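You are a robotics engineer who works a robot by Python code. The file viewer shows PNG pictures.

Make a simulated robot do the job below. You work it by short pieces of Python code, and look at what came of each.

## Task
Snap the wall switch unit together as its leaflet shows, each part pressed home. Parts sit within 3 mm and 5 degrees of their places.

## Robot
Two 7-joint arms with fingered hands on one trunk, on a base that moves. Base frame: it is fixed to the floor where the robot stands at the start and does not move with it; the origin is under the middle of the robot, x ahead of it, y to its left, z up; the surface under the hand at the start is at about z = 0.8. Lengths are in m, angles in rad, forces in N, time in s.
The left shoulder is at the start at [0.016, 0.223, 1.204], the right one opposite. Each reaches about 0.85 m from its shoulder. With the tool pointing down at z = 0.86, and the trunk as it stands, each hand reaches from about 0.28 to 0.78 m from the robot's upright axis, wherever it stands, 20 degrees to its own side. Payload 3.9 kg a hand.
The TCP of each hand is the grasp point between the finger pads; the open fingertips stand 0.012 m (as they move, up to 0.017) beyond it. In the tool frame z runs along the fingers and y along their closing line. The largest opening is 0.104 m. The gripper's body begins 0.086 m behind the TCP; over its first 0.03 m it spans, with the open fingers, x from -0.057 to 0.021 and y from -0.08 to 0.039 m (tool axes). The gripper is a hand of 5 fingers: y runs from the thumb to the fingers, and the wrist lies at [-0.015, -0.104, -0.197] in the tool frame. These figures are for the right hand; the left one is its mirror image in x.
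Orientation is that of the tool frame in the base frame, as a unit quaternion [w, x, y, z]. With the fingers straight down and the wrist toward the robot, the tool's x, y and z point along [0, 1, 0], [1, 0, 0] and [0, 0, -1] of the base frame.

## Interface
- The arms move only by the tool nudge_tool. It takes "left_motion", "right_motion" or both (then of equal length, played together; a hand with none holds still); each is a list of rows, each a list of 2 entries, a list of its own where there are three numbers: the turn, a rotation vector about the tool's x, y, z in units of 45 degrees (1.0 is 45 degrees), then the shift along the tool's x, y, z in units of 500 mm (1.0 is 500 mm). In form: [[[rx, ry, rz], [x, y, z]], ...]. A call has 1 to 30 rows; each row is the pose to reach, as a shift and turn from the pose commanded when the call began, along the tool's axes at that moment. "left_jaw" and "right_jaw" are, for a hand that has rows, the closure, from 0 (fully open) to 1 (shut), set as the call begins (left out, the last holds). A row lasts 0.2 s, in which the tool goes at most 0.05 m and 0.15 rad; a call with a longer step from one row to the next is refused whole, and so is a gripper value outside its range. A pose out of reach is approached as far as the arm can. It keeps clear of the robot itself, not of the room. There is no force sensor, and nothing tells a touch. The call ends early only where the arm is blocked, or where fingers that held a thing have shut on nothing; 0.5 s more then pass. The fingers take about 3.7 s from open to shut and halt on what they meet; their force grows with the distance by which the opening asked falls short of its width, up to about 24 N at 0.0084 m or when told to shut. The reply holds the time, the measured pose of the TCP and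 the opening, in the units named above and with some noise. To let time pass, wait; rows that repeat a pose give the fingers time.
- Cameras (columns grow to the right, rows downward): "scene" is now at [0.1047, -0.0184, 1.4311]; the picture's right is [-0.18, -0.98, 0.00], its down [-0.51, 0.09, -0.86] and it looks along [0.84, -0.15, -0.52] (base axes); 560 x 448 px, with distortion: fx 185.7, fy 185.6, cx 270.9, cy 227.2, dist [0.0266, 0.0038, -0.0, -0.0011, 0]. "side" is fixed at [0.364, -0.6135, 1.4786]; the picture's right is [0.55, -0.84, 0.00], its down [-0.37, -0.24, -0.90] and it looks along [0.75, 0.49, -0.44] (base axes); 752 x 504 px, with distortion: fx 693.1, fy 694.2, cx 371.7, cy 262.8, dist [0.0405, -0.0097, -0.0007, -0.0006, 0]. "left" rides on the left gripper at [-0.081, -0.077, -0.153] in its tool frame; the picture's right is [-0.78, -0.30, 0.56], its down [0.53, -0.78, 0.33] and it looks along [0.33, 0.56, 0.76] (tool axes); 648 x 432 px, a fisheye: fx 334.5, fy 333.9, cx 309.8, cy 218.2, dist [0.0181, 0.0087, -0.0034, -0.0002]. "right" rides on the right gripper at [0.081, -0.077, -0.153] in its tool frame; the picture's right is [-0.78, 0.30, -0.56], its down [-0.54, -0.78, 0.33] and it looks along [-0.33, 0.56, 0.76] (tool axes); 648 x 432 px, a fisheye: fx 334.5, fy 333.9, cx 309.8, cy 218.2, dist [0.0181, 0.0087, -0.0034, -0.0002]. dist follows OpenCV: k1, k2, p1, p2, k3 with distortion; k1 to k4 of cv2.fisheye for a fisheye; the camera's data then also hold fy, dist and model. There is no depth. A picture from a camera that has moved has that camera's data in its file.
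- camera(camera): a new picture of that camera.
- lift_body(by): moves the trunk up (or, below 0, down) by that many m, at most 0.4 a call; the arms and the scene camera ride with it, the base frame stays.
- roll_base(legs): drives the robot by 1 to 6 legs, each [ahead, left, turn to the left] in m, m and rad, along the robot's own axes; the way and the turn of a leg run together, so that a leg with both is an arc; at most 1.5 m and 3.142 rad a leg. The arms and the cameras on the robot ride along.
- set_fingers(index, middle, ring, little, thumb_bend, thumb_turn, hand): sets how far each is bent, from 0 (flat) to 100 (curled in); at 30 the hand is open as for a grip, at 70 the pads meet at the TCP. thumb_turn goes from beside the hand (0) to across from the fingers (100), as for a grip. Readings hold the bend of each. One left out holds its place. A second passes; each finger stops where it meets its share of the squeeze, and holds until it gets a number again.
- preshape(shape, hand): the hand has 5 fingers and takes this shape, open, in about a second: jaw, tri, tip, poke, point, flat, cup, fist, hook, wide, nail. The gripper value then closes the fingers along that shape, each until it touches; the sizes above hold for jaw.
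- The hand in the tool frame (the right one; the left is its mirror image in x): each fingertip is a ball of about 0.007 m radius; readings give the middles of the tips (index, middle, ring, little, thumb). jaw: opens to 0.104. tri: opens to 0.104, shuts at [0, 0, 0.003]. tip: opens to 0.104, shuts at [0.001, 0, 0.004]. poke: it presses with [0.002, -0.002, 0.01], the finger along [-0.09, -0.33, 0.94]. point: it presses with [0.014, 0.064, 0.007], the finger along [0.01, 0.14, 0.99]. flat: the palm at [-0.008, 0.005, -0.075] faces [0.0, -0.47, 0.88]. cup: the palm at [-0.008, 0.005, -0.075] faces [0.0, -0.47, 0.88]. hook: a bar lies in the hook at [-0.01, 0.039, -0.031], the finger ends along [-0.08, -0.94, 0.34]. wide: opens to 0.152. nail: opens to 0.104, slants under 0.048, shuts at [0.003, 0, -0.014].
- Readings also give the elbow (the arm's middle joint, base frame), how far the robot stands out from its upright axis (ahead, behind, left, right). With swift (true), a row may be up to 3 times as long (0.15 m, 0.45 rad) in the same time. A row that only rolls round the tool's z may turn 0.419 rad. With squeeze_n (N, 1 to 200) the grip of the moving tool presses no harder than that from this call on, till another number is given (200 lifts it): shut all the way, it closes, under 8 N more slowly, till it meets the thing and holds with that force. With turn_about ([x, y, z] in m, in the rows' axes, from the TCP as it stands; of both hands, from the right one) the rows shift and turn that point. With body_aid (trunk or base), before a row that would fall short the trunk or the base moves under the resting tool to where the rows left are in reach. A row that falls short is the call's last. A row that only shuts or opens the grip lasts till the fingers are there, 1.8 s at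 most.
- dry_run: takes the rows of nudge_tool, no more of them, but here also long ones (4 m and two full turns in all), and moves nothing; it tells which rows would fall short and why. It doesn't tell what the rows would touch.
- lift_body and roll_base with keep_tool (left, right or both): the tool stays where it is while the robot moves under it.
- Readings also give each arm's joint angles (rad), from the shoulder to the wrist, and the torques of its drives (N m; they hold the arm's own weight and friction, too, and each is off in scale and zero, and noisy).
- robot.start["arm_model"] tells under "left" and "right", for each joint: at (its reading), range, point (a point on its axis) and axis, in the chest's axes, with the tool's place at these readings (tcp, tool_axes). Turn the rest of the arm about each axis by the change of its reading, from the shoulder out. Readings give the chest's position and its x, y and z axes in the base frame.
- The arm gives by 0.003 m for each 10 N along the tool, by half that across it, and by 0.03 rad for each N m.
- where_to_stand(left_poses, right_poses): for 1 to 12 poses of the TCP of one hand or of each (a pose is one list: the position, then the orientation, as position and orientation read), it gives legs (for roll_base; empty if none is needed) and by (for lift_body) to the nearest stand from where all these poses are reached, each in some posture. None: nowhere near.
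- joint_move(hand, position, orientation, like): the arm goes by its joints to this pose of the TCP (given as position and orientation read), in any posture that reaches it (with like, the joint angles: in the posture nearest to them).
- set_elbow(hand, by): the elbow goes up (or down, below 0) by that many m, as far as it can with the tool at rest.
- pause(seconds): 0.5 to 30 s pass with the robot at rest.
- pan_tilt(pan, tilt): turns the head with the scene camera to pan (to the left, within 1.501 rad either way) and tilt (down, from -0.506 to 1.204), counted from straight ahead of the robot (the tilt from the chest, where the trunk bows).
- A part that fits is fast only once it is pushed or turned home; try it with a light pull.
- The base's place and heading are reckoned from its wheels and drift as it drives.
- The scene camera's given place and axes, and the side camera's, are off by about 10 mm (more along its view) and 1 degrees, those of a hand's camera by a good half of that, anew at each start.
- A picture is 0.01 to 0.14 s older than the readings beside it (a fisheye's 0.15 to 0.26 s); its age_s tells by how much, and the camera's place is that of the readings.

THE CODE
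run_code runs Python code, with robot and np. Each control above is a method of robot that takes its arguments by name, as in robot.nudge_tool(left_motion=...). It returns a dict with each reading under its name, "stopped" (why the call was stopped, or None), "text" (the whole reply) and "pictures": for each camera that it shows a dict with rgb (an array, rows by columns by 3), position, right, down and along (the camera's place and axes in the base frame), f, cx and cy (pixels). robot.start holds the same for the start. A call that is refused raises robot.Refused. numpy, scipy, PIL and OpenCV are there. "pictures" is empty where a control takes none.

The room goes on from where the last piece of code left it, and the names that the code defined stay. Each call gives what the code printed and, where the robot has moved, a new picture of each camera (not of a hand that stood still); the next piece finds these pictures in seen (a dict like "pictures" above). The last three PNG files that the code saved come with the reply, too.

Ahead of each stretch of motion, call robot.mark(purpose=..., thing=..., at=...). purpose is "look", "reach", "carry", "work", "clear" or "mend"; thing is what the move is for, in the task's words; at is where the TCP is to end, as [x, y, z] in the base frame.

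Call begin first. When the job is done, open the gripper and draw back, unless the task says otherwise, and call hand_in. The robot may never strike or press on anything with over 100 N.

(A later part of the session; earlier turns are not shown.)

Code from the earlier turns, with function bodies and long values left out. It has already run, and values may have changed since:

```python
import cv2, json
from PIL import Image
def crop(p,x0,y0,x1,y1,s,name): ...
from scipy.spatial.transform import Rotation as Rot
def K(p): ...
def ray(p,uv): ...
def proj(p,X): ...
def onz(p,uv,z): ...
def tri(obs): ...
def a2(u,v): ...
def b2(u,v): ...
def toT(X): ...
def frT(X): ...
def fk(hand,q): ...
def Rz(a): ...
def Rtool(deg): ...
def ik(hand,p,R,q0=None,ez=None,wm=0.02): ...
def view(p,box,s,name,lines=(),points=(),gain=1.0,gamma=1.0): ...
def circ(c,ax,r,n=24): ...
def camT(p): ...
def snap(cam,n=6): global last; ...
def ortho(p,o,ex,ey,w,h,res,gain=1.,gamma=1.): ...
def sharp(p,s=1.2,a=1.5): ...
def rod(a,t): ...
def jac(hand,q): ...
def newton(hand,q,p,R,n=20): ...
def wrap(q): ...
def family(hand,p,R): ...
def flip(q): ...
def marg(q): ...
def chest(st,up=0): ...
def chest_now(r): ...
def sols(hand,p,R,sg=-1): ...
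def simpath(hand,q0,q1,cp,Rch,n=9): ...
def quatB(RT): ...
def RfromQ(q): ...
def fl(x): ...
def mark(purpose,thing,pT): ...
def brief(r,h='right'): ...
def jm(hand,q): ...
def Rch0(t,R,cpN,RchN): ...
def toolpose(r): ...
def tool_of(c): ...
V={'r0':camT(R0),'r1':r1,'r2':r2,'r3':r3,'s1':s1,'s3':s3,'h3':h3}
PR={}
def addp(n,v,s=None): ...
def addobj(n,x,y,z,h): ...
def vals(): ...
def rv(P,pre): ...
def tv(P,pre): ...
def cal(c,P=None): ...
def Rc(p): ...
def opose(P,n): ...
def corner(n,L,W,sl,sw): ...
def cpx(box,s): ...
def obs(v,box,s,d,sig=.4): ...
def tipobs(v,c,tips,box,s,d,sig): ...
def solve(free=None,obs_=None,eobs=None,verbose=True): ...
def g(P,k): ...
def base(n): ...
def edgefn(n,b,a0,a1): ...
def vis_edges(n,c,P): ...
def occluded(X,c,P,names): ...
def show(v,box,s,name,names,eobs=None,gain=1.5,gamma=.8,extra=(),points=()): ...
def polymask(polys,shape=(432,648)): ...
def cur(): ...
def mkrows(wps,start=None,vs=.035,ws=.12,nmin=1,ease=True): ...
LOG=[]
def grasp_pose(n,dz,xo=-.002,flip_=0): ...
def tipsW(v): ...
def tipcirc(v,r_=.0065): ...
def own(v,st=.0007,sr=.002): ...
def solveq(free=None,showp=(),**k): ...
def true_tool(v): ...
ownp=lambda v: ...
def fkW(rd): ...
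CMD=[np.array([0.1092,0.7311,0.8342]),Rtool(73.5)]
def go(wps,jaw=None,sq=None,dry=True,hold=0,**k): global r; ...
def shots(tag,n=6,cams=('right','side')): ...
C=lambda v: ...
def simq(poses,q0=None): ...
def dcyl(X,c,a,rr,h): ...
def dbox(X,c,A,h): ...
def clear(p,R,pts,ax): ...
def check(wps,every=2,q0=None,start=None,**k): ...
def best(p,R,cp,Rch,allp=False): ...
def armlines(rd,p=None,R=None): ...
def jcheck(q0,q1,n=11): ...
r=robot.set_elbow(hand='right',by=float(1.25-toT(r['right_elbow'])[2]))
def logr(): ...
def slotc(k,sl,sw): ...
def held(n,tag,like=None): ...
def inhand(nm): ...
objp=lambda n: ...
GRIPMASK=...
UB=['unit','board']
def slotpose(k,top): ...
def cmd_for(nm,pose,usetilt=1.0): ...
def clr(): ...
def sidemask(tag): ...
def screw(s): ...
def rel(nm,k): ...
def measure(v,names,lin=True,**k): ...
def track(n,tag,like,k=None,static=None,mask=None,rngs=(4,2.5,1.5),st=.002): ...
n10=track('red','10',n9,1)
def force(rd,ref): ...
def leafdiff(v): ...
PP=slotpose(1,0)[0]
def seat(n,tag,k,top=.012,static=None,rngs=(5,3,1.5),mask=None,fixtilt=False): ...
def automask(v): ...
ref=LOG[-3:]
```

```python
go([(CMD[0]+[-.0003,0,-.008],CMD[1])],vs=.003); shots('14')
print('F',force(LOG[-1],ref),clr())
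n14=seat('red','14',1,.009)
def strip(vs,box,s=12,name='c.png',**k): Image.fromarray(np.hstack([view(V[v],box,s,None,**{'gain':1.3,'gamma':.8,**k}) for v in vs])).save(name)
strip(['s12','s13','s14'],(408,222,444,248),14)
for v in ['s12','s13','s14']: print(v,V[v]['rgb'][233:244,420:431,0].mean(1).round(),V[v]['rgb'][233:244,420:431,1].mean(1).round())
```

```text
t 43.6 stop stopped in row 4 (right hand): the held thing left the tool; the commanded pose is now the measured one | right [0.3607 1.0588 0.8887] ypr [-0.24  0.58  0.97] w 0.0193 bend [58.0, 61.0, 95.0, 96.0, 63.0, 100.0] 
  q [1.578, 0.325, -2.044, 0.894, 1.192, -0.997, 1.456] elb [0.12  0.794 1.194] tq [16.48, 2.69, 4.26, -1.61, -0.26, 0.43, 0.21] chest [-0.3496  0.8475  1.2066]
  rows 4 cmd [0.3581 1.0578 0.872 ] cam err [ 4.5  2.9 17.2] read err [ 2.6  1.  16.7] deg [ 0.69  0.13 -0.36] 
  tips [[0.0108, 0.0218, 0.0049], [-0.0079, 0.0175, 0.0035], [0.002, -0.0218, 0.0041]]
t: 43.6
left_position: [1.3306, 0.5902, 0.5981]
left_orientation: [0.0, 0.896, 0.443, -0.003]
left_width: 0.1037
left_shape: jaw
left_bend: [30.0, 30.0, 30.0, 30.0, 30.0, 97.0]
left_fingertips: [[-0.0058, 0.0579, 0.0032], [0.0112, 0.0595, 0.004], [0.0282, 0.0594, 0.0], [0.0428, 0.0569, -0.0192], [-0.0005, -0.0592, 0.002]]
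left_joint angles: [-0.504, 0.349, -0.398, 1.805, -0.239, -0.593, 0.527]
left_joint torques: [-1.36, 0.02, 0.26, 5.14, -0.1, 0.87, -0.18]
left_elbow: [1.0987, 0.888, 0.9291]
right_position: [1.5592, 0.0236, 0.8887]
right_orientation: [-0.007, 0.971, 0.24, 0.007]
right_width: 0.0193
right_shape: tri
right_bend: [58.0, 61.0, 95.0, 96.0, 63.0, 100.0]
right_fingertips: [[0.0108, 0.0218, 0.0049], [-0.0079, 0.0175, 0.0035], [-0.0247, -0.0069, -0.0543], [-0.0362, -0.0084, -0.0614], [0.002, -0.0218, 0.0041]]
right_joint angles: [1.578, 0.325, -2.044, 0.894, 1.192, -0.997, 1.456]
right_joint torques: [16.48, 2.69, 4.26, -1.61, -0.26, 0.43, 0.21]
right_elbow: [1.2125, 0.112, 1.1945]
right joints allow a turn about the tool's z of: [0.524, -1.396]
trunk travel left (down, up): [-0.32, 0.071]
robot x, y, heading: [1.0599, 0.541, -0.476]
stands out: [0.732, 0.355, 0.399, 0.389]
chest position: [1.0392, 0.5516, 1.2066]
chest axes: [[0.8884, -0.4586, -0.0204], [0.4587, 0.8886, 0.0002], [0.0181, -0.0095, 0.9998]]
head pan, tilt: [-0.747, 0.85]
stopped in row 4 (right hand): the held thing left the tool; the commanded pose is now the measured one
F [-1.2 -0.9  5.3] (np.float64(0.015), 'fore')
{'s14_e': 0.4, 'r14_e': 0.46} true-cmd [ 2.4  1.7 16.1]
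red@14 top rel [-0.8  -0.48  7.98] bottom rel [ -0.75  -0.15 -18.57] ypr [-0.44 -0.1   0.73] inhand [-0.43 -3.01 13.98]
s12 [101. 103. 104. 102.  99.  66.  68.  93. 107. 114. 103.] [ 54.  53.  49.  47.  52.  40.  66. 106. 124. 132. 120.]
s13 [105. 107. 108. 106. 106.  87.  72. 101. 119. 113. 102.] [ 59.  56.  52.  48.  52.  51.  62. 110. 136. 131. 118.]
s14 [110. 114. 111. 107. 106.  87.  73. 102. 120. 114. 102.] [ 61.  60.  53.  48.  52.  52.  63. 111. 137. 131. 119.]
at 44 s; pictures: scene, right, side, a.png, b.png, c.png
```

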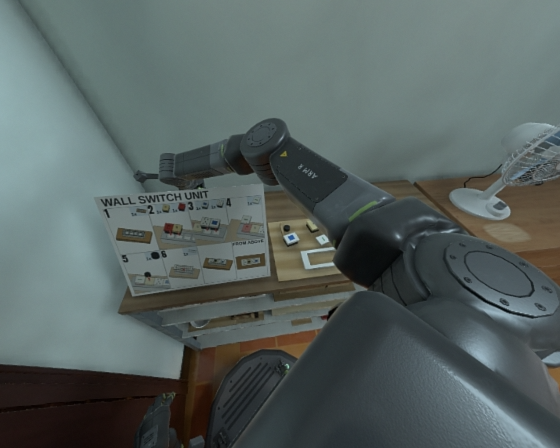

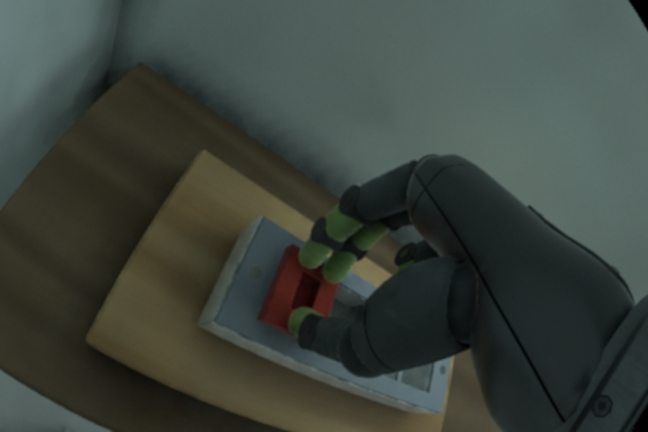

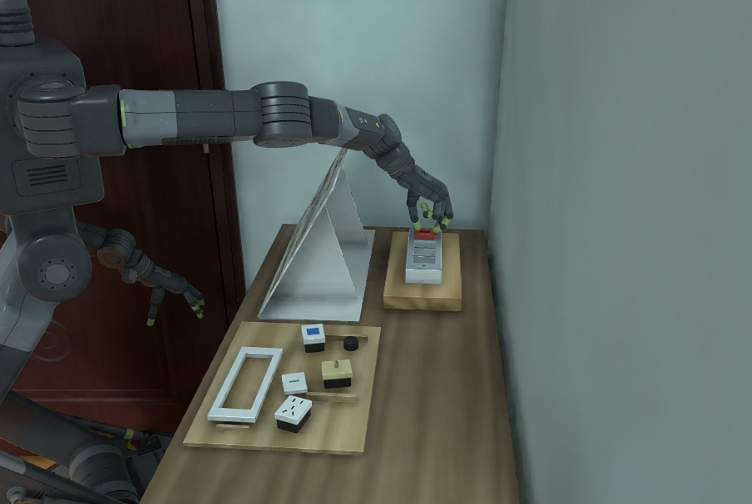

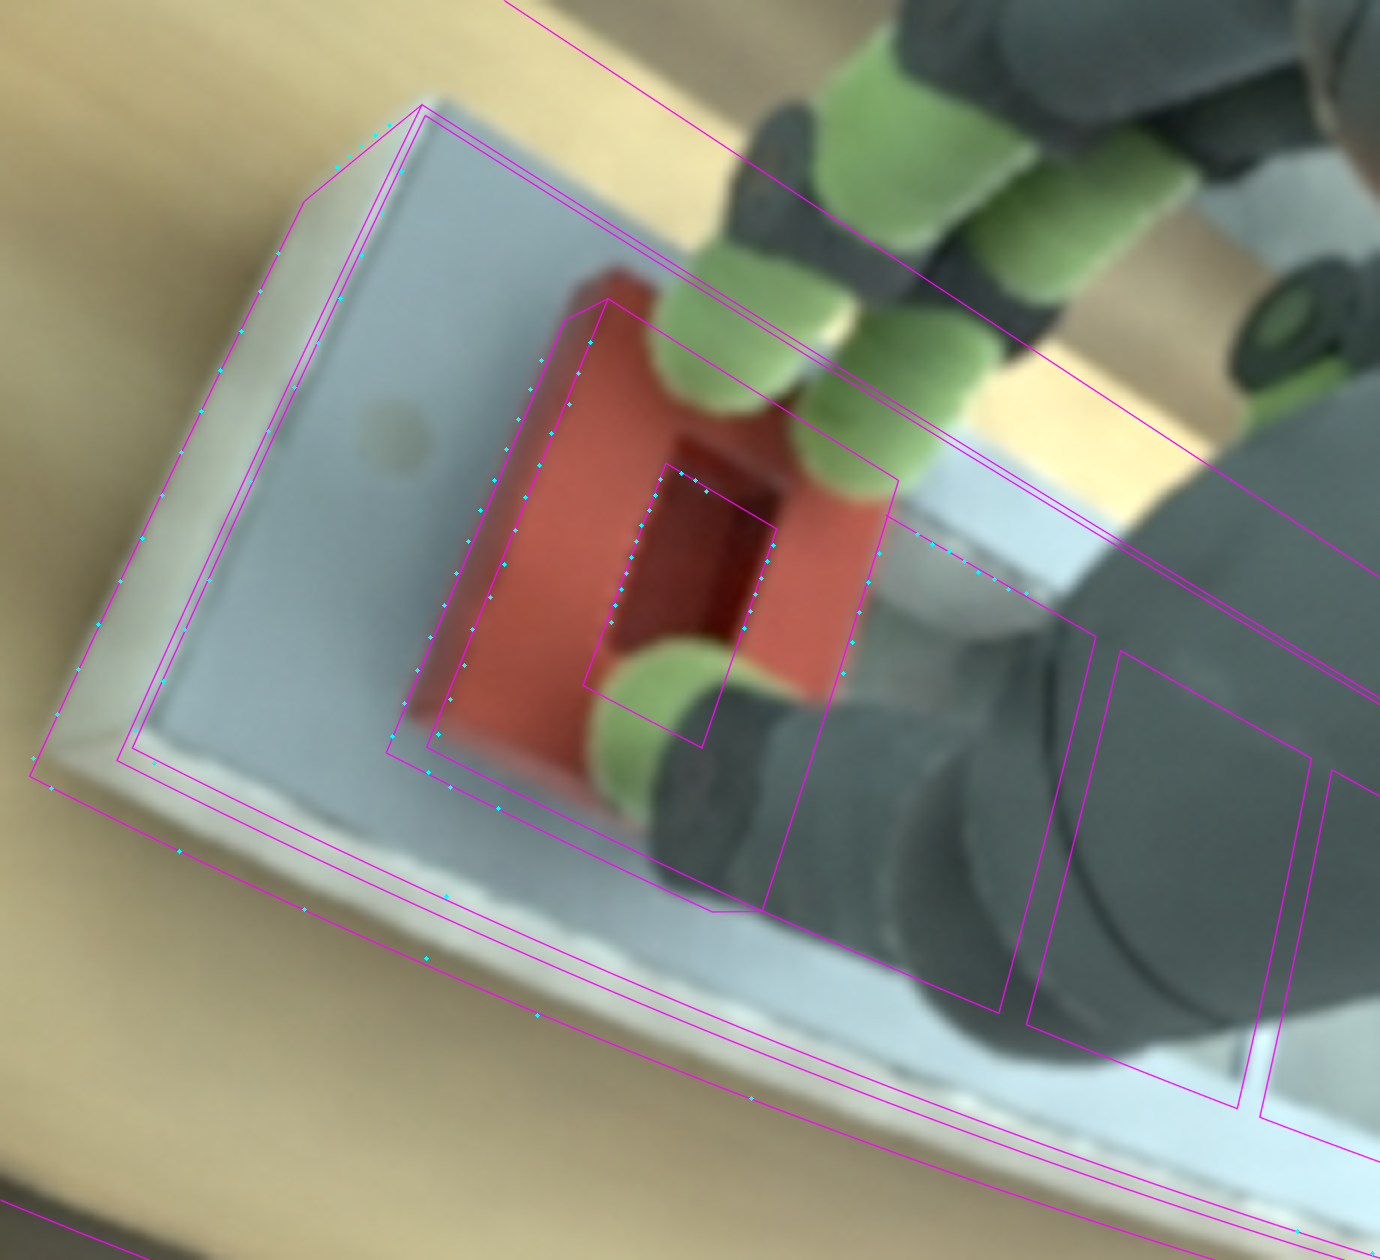

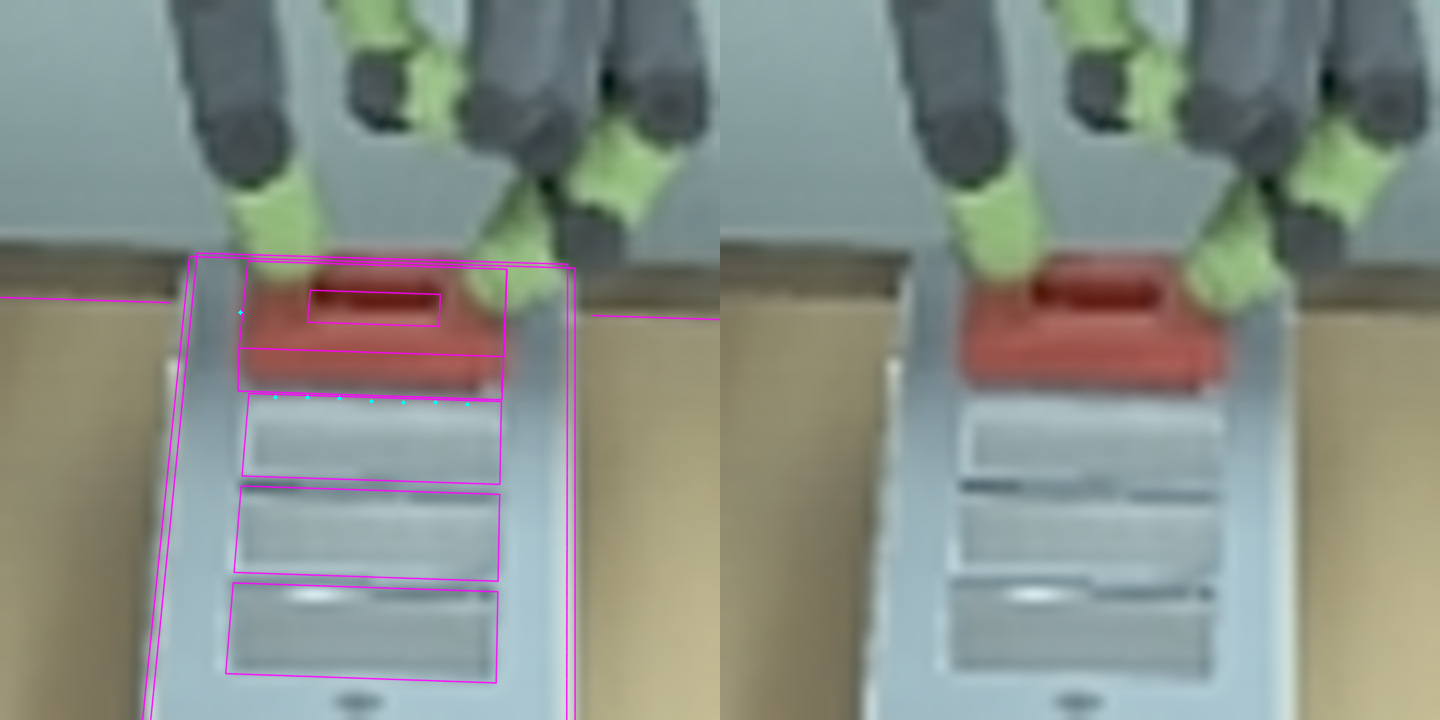

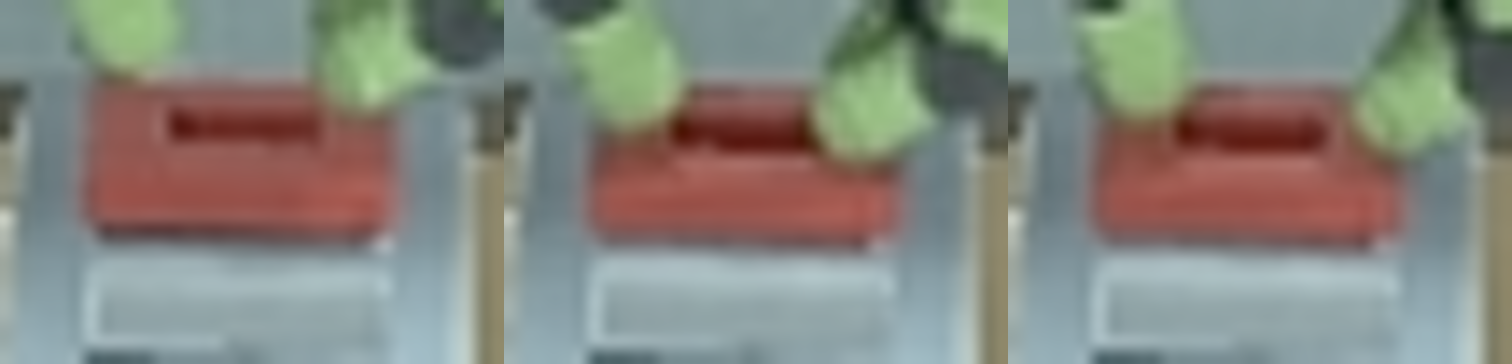

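```python
def resync():
    p1,R1=cur(); p2,R2=toolpose(r); CMD[:]=[(p1+p2)/2,Rot.from_matrix([R1,R2]).mean().as_matrix()]
resync(); print(CMD[0])
RP=Rtool(-.4)
go([([.3595,1.0585,.893],RP)],jaw=.46,hold=5)
go([([.3595,1.0585,.8795],RP)],nmin=3); shots('15')
print('F',force(LOG[-1],ref))
n15=seat('red','15',1,.009,rngs=(8,5,3,1.5))
```

```text
[0.3616 1.0598 0.8889]
t 45.0 stop None | right [0.3597 1.0585 0.8906] ypr [-0.34  0.11  0.03] w 0.0573 bend [48.0, 48.0, 95.0, 96.0, 47.0, 100.0] 
  q [1.585, 0.319, -2.051, 0.902, 1.182, -1.012, 1.463] elb [0.118 0.795 1.192] tq [19.25, 2.35, 5.35, -2.36, -0.52, 0.36, 0.19] chest [-0.3497  0.8474  1.2051]
  rows 6 cmd [0.3595 1.0585 0.893 ] cam err [-1.2  0.6 -1.2] read err [ 0.2  0.  -2.4] deg [-0.07  0.14  0.08] 
  tips [[0.0092, 0.0354, 0.0039], [-0.0083, 0.0363, 0.0045], [0.0002, -0.0363, 0.0033]]
t 45.9 stop None | right [0.3616 1.0582 0.8765] ypr [-0.34  0.11  0.03] w 0.0577 bend [48.0, 48.0, 95.0, 96.0, 47.0, 100.0] 
  q [1.555, 0.312, -2.049, 0.878, 1.169, -0.993, 1.464] elb [0.116 0.799 1.186] tq [17.49, 2.35, 5.13, -2.31, -0.36, 0.4, 0.13] chest [-0.3497  0.8474  1.2051]
  rows 3 cmd [0.3595 1.0585 0.8795] cam err [ 0.5  0.2 -3.3] read err [ 2.1 -0.3 -3. ] deg [0.05 0.16 0.04] 
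  tips [[0.0092, 0.0354, 0.0039], [-0.0083, 0.0363, 0.0045], [-0.0008, -0.0376, 0.0034]]
F [-0.5 -0.5  2.7]
{'s15_e': 0.8, 'r15_e': 0.35} true-cmd [ 0.2  0.5 -0.5]
red@15 top rel [0.08 0.04 9.1 ] bottom rel [  0.23   0.2  -17.45] ypr [ 0.18 -0.34  0.35] inhand [ 0.76 -1.51  3.7 ]
at 46 s; pictures: scene, right, side, a.png, b.png
```

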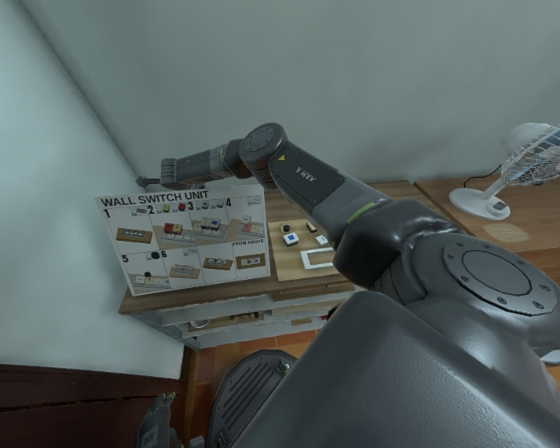

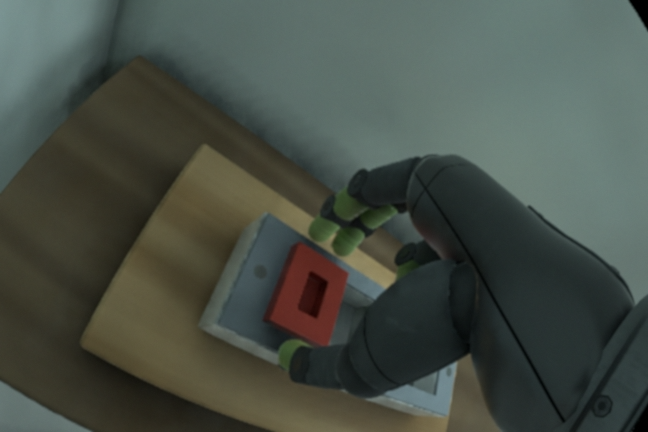

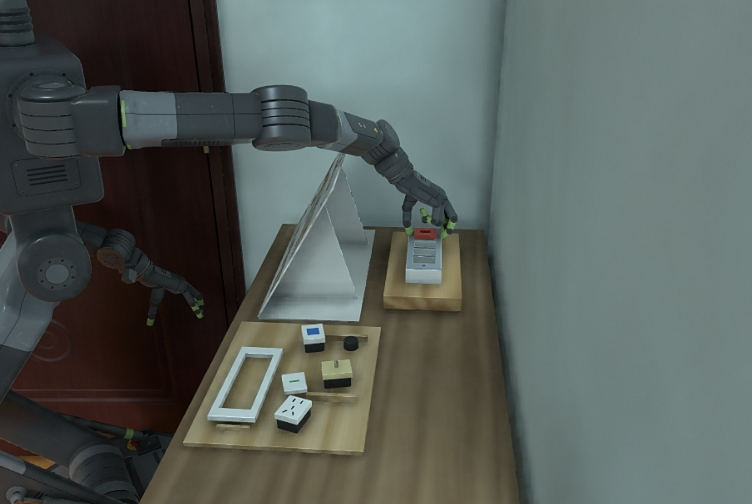

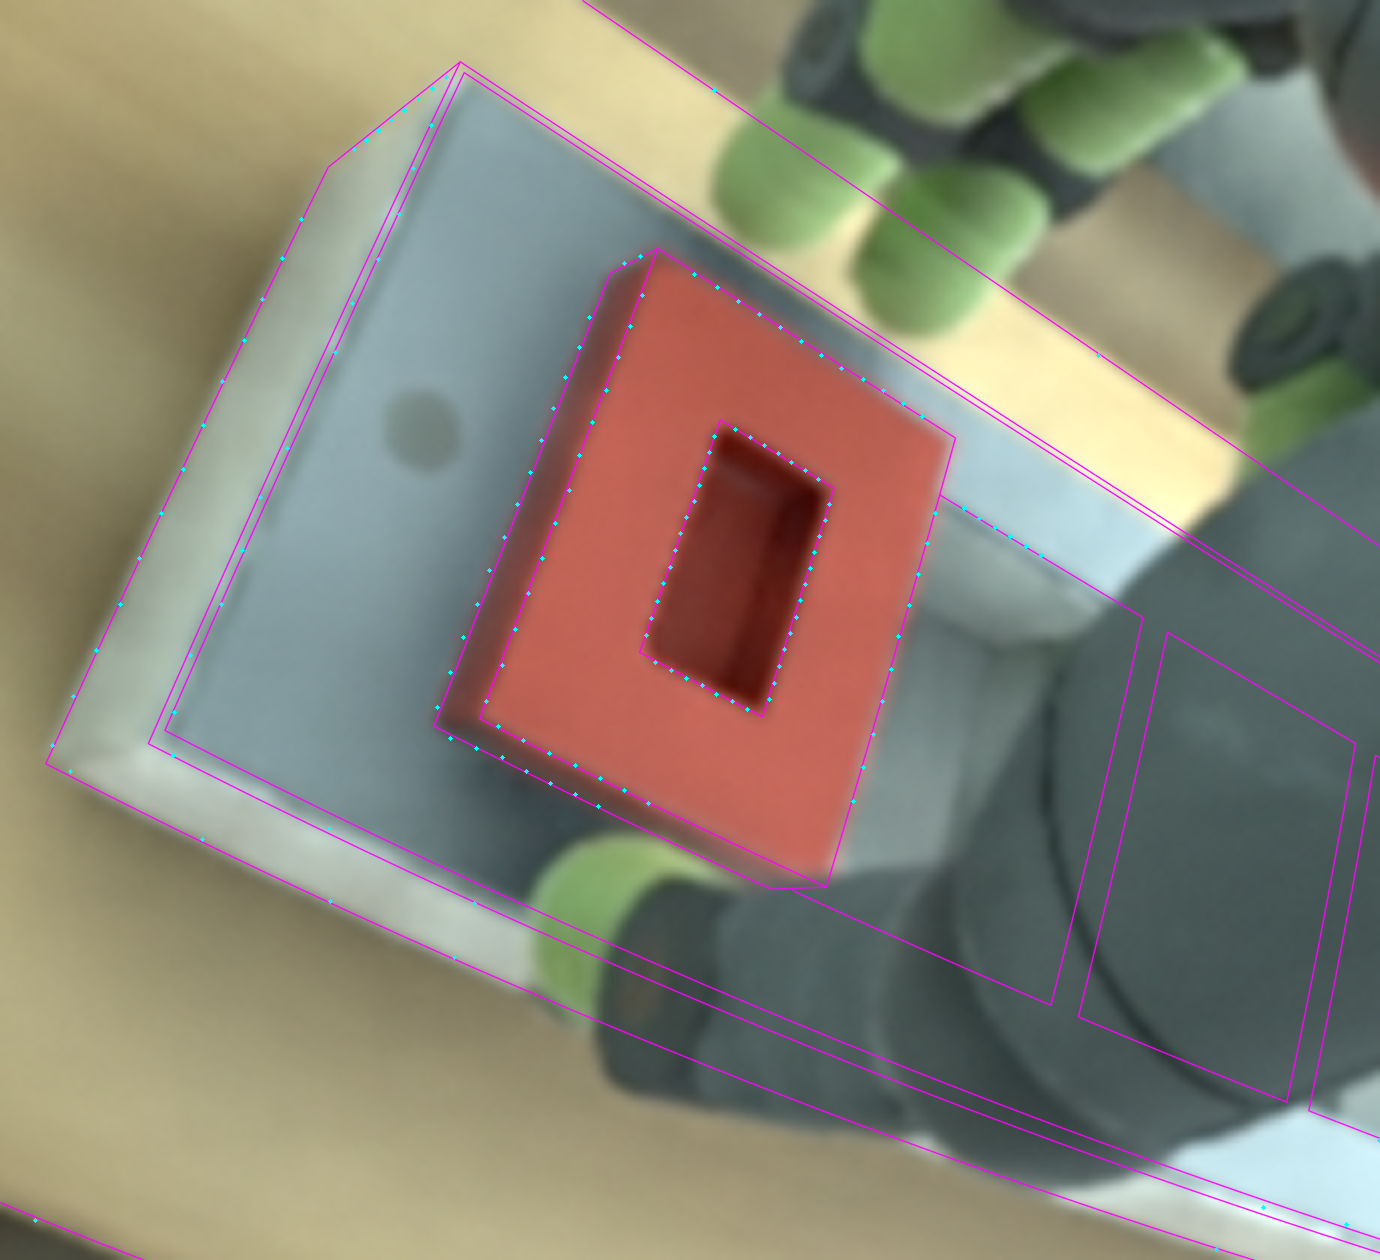

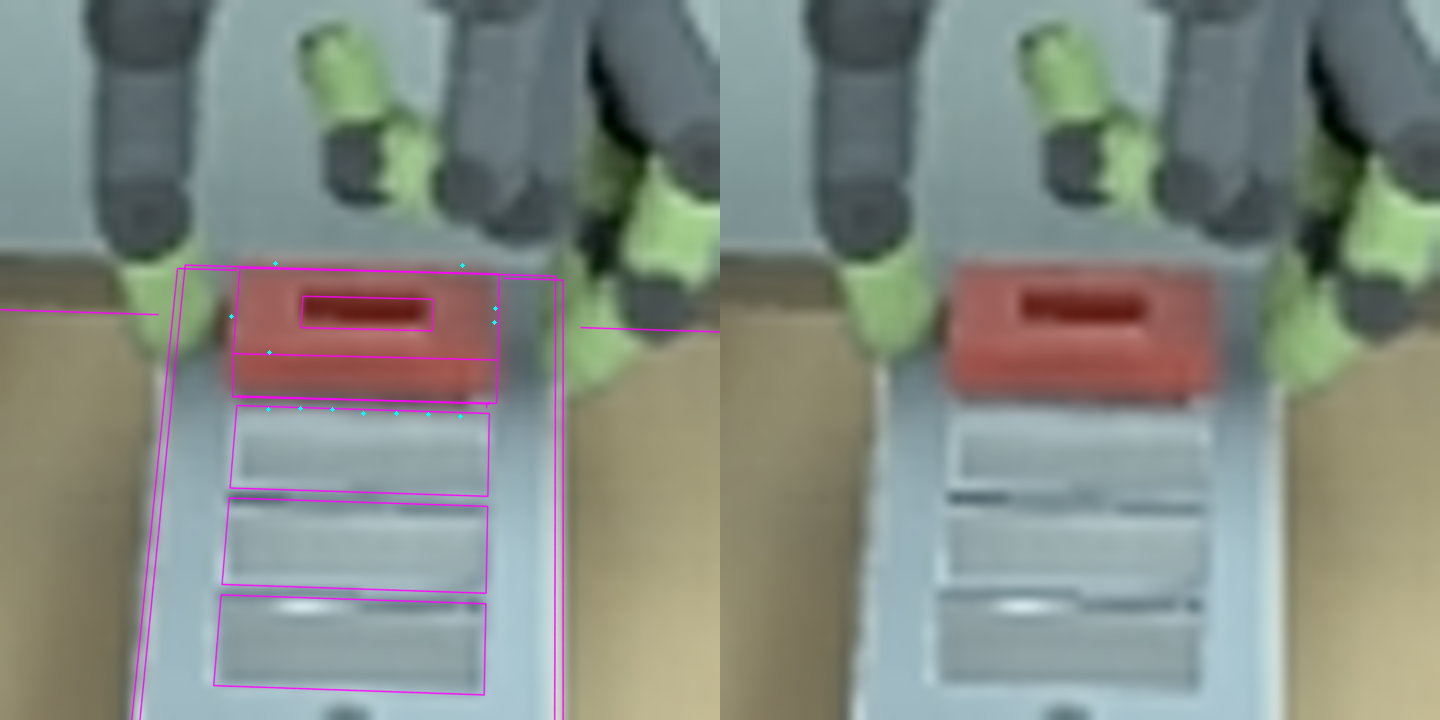

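```python
def leafedge(v,ref='s1'):
    out=[]
    for y,x0,x1 in ((215,305,322),(250,283,303),(300,258,276),(260,340,352),(290,358,370),(215,350,366)):
        s=[]
        for vv in (ref,v):
            pr=V[vv]['rgb'][y-1:y+2,x0:x1].mean((0,2)); gdt=np.abs(np.diff(pr)); w=np.clip(gdt-.4*gdt.max(),0,None); s.append(w@np.arange(len(w))/w.sum())
        out.append(round(float(s[1]-s[0]),2))
    return out
print(leafedge('s15'),leafedge('s11'),leafedge('s7'))
go([(CMD[0]+[-.0005,0,.0005],CMD[1])],jaw=1.0,sq=7,hold=4)
go([(CMD[0]+[0,0,.0055],CMD[1])],nmin=3); shots('16')
print('F',force(LOG[-1],ref),force(LOG[-2],ref))
n16=seat('red','16',1,.009,rngs=(6,4,3,1.5),mask=GRIPMASK)
for v in ['s15','s16']: print(v,V[v]['rgb'][233:244,420:431,0].mean(1).round(),V[v]['rgb'][233:244,420:431,1].mean(1).round())
```

```text
[0.42, -0.12, -0.06, -0.26, 0.07, -0.05] [0.55, -0.07, -0.04, -0.26, 0.06, -0.12] [-4.45, -0.75, -0.02, -0.09, 0.07, -0.07]
t 47.9 stop None | right [0.36   1.0577 0.8774] ypr [-0.46 -0.11 -0.03] w 0.0497 bend [51.0, 50.0, 100.0, 100.0, 51.0, 100.0] 
  q [1.557, 0.312, -2.051, 0.885, 1.164, -0.998, 1.473] elb [0.117 0.8   1.185] tq [16.72, 2.09, 4.76, -1.33, -0.01, 0.24, 0.09] chest [-0.3498  0.8473  1.2051]
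  rows 5 cmd [0.359  1.0585 0.88  ] cam err [ 0.9 -0.4 -2. ] read err [ 1.  -0.8 -2.6] deg [-0.06  0.01 -0.03] 
  tips [[0.0091, 0.0315, 0.0039], [-0.0093, 0.0334, 0.0037], [0.0, -0.0327, 0.0019]]
t 49.0 stop None | right [0.3595 1.0558 0.8809] ypr [-0.23  0.03 -0.11] w 0.0422 bend [54.0, 54.0, 100.0, 100.0, 54.0, 100.0] 
  q [1.566, 0.321, -2.047, 0.902, 1.164, -1.005, 1.473] elb [0.119 0.793 1.188] tq [21.29, 3.54, 5.97, -3.13, -0.72, 0.28, 0.13] chest [-0.3494  0.8475  1.2051]
  rows 3 cmd [0.359  1.0585 0.8855] cam err [-0.1 -1.8 -5.5] read err [ 0.5 -2.7 -4.6] deg [-0.09  0.25  0.04] 
  tips [[0.0098, 0.0279, 0.0046], [-0.0083, 0.0276, 0.003], [-0.0006, -0.0299, 0.0031]]
F [-0.   0.9 -3.2] [1.5 0.2 3.3]
{'r16_e': 0.33, 's16_e': 0.91} true-cmd [-1.5  0.2 -5.7]
red@16 top rel [-0.01  0.07  8.96] bottom rel [  0.16   0.22 -17.59] ypr [ 0.22 -0.37  0.33] inhand [1.14 0.56 4.65]
s15 [116. 118. 108. 101. 100.  83.  69.  97. 114. 110.  99.] [ 66.  64.  52.  45.  49.  49.  59. 106. 130. 127. 115.]
s16 [117. 120. 113. 107. 103.  86.  68.  91. 103.  99.  99.] [ 65.  64.  55.  50.  51.  51.  58.  99. 118. 115. 115.]
at 49 s; pictures: scene, right, side, a.png, b.png
```

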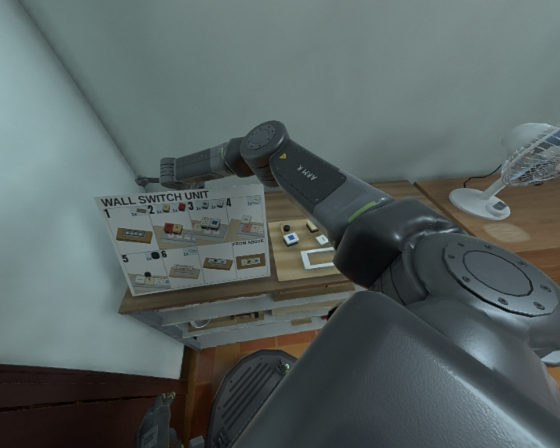

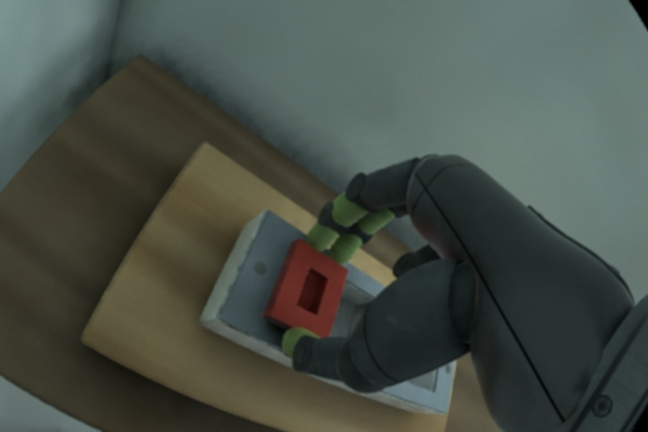

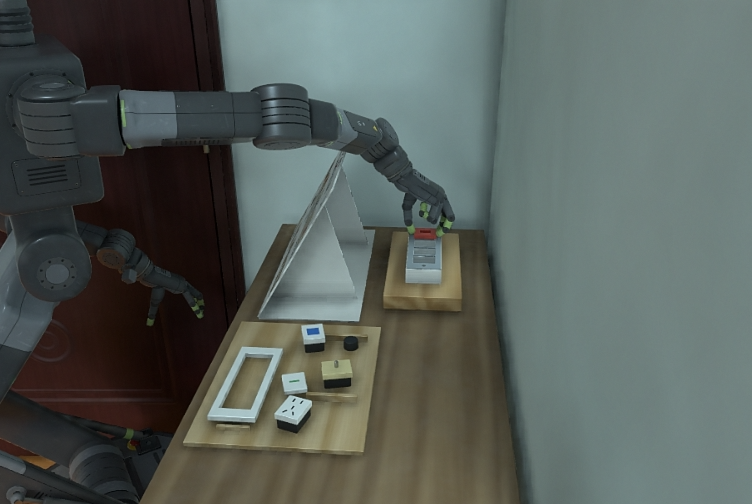

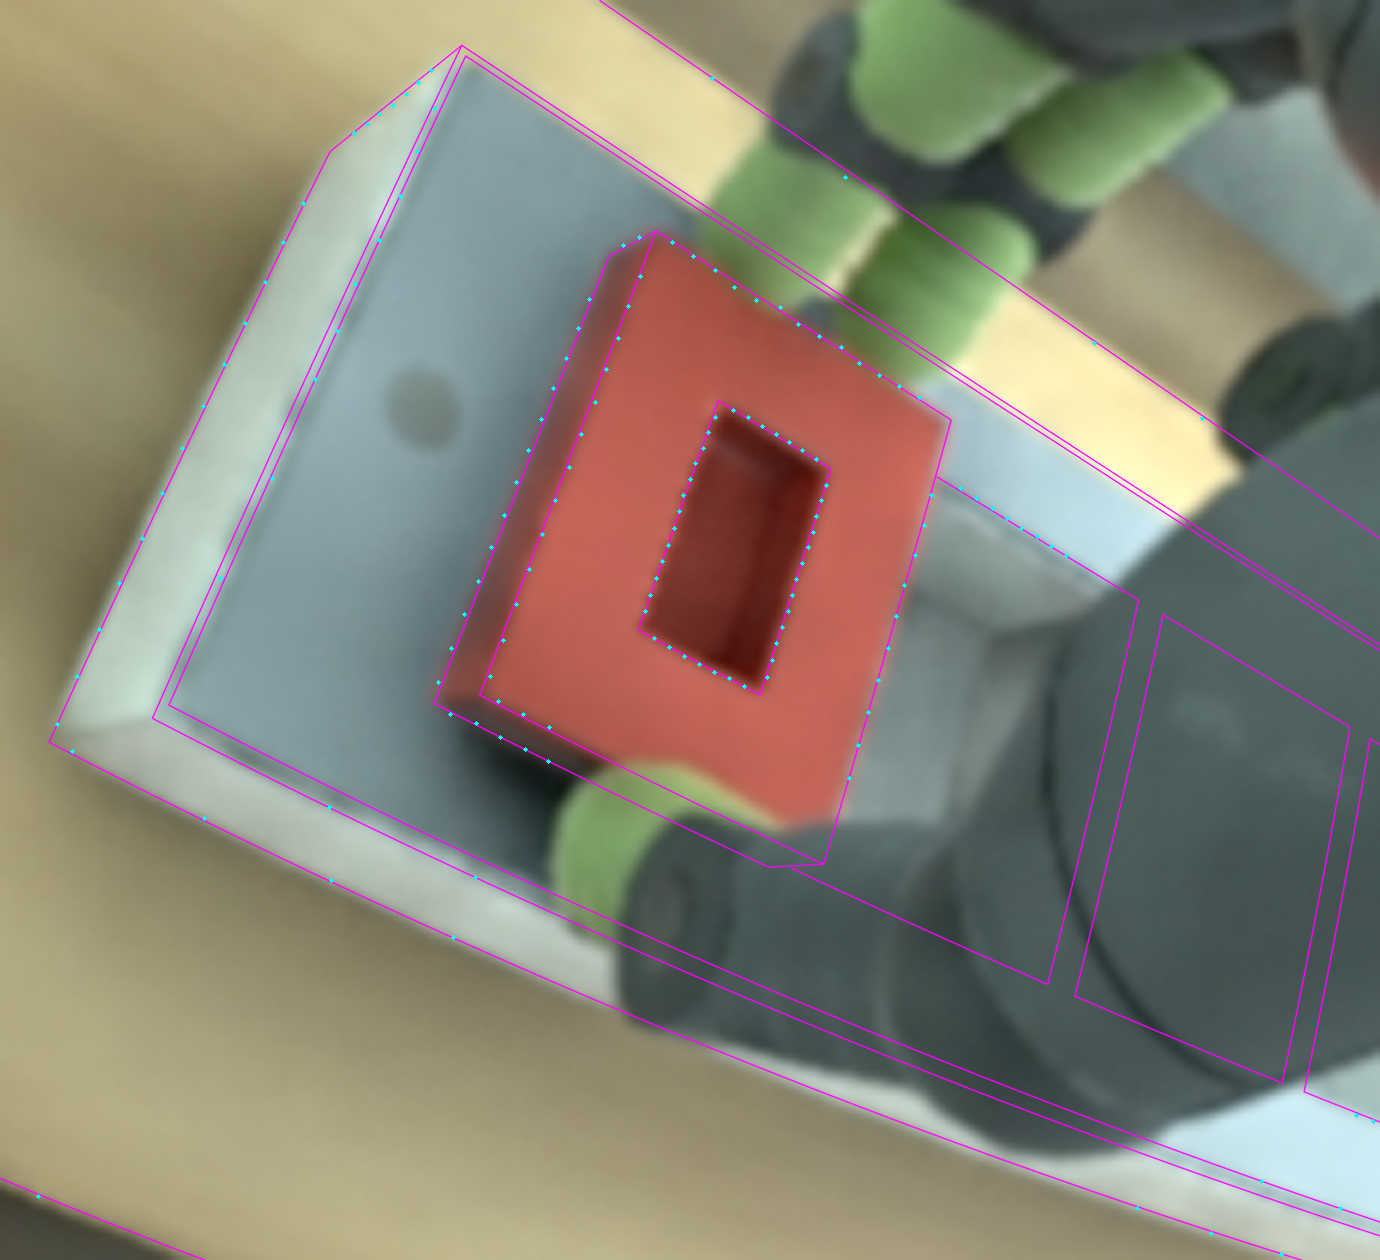

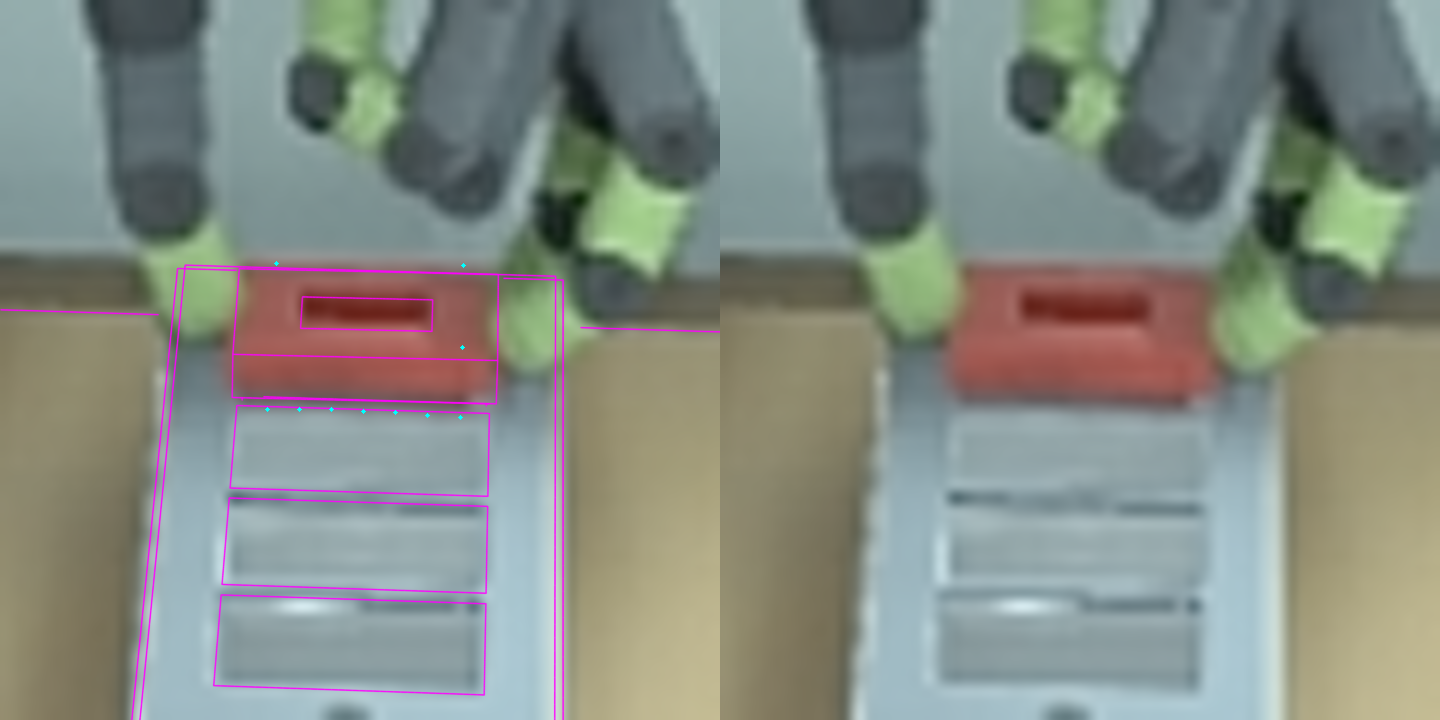

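```python
def fixin(n,k,top):
    nm=n+'@home'; p,R=slotpose(k,top); addobj(nm,*p,np.degrees(vals()['unit_h'])-90); return nm
HOME=[fixin('red',1,.009)]
mark('clear','red switch module',[.378,1.03,.935])
go([tuple(CMD)],jaw=.44)
W=[([.363,1.056,.91],RP),([.383,.98,.94],RP),([.375,.76,.94],Rtool(3)),([.26,.615,.905],Rtool(11)),grasp_pose('dim',.028,xo=0)]
check(W,vs=.045,every=3)
mark('reach','dimmer module',grasp_pose('dim',.001,xo=0)[0])
go(W,vs=.045,jaw=.40); shots('17')
def locate(tag,n,static,rngs=(8,5,3,1.5),box=(200,190,420,420),tilt=False):
    v='r'+tag; V[v]['mask']=automask(v); sidemask(tag)
    for i in range(3): PR[f'o{v}_t{i}'][2]=.0015
    for rng in rngs:
        E=measure(v,static+[n],rng=rng); det,_=solve(ownp(v),[],E,verbose=False)
    P=vals(); nm=f'{base(n)}@{tag}'; addobj(nm,*opose(P,n)[0],np.degrees(P[n+'_h'])); PR[nm+'_z'][2]=.0005
    if tilt: addp(nm+'_p',P[n+'_p'],.05); addp(nm+'_q',P[n+'_q'],.05)
    for rng in (2.5,1.5):
        E=measure(v,static+[nm],rng=rng); det,_=solve(ownp(v)+objp(nm),[],E,verbose=False)
    P=vals(); a,A=inhand(nm)
    print({a:round(float(np.sqrt((e**2).mean())),2) for a,e in det.items()},'true-cmd',((true_tool(v)[0]-V[v]['rd']['cmd'][0])*1000).round(1),nm,opose(P,nm)[0],round(np.degrees(P[nm+'_h']),2),'was',opose(P,n)[0],round(np.degrees(P[n+'_h']),2),'inhand',(a*1000).round(1))
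    show(v,box,5,'a.png',static+[nm],eobs=E,gain=1.6,extra=tipcirc(v)); u=proj(C('s'+tag),opose(P,nm)[0])[0].astype(int)
    show('s'+tag,(u[0]-40,u[1]-40,u[0]+40,u[1]+30),10,'b.png',static+[nm],eobs=[],gain=1.3,extra=tipcirc('s'+tag)); return nm
def tipsW(v):
    vv='r'+v[1:]; p,R=true_tool(vv); return np.array(V[vv]['rd']['right_fingertips'])@R.T+p
n17=locate('17','dim',['blue','sock','rock','mat'])
```

```text
t 50.6 stop None | right [0.3579 1.0559 0.8823] ypr [-0.23  0.11  0.03] w 0.0586 bend [48.0, 48.0, 96.0, 97.0, 48.0, 100.0] 
  q [1.569, 0.323, -2.046, 0.906, 1.164, -1.007, 1.473] elb [0.117 0.794 1.187] tq [19.05, 2.61, 5.45, -2.25, -0.52, 0.36, 0.19] chest [-0.3496  0.8473  1.2051]
  rows 1 cmd [0.359  1.0585 0.8855] cam err [-0.4 -1.2 -2.9] read err [-1.1 -2.6 -3.2] deg [-0.13  0.11  0.03] 
  tips [[0.0089, 0.0361, 0.0036], [-0.0077, 0.0368, 0.0037], [0.0009, -0.0375, 0.0029]]
0 [0.363 1.056 0.909] 0 [ 1.61  0.34 -2.03  0.92  1.19 -1.04  1.44] m 0.53 elb [0.12 0.79 1.2 ] (np.float64(0.029), 'fore') True
3 [0.383 0.941 0.94 ] 0 [ 1.74  0.68 -2.08  1.27  1.13 -1.03  1.43] m 0.49 elb [0.14 0.68 1.24] (np.float64(0.064), 'fore') True
6 [0.378 0.813 0.94 ] 2 [ 1.83  1.04 -2.14  1.53  1.05 -0.95  1.32] m 0.42 elb [0.11 0.56 1.24] (np.float64(0.066), 'j7') True
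9 [0.347 0.692 0.934] 6 [ 1.93  1.43 -2.19  1.72  1.   -0.88  1.05] m 0.38 elb [0.04 0.46 1.21] (np.float64(0.047), 'cam') True
12 [0.255 0.614 0.902] 11 [ 1.94  1.86 -2.19  1.99  0.9  -0.85  0.81] m 0.38 elb [-0.07  0.38  1.17] (np.float64(0.103), 'cam') True
14 [0.222 0.608 0.866] 12 [ 1.91  1.92 -2.29  2.04  0.76 -0.77  0.88] m 0.28 elb [-0.09  0.38  1.16] (np.float64(0.112), 'cam') True
t 54.7 stop None | right [0.2213 0.605  0.8625] ypr [12.13 -0.02  0.11] w 0.0621 bend [46.0, 46.0, 95.0, 96.0, 46.0, 100.0] 
  q [1.808, 1.894, -2.229, 2.035, 0.749, -0.728, 0.934] elb [-0.08   0.379  1.176] tq [1.18, -0.59, 7.38, 0.92, -0.31, 0.79, 0.21] chest [-0.3516  0.8426  1.2059]
  rows 15 cmd [0.2223 0.6084 0.8656] cam err [-0.8 -1.9 -4.3] read err [-1.  -3.4 -3.1] deg [ 0.02  0.12 -0.11] 
  tips [[0.0093, 0.0377, 0.0039], [-0.008, 0.0379, 0.0045], [-0.0002, -0.0392, 0.0023]]
{'r17_e': 0.37} true-cmd [-2.4 -3.1 -2.3] dim@17 [0.2223 0.6084 0.8373] 12.33 was [0.2223 0.6084 0.8376] 12.17 inhand [ 2.5  3.  25.9]
at 55 s; pictures: scene, right, side, a.png, b.png
```

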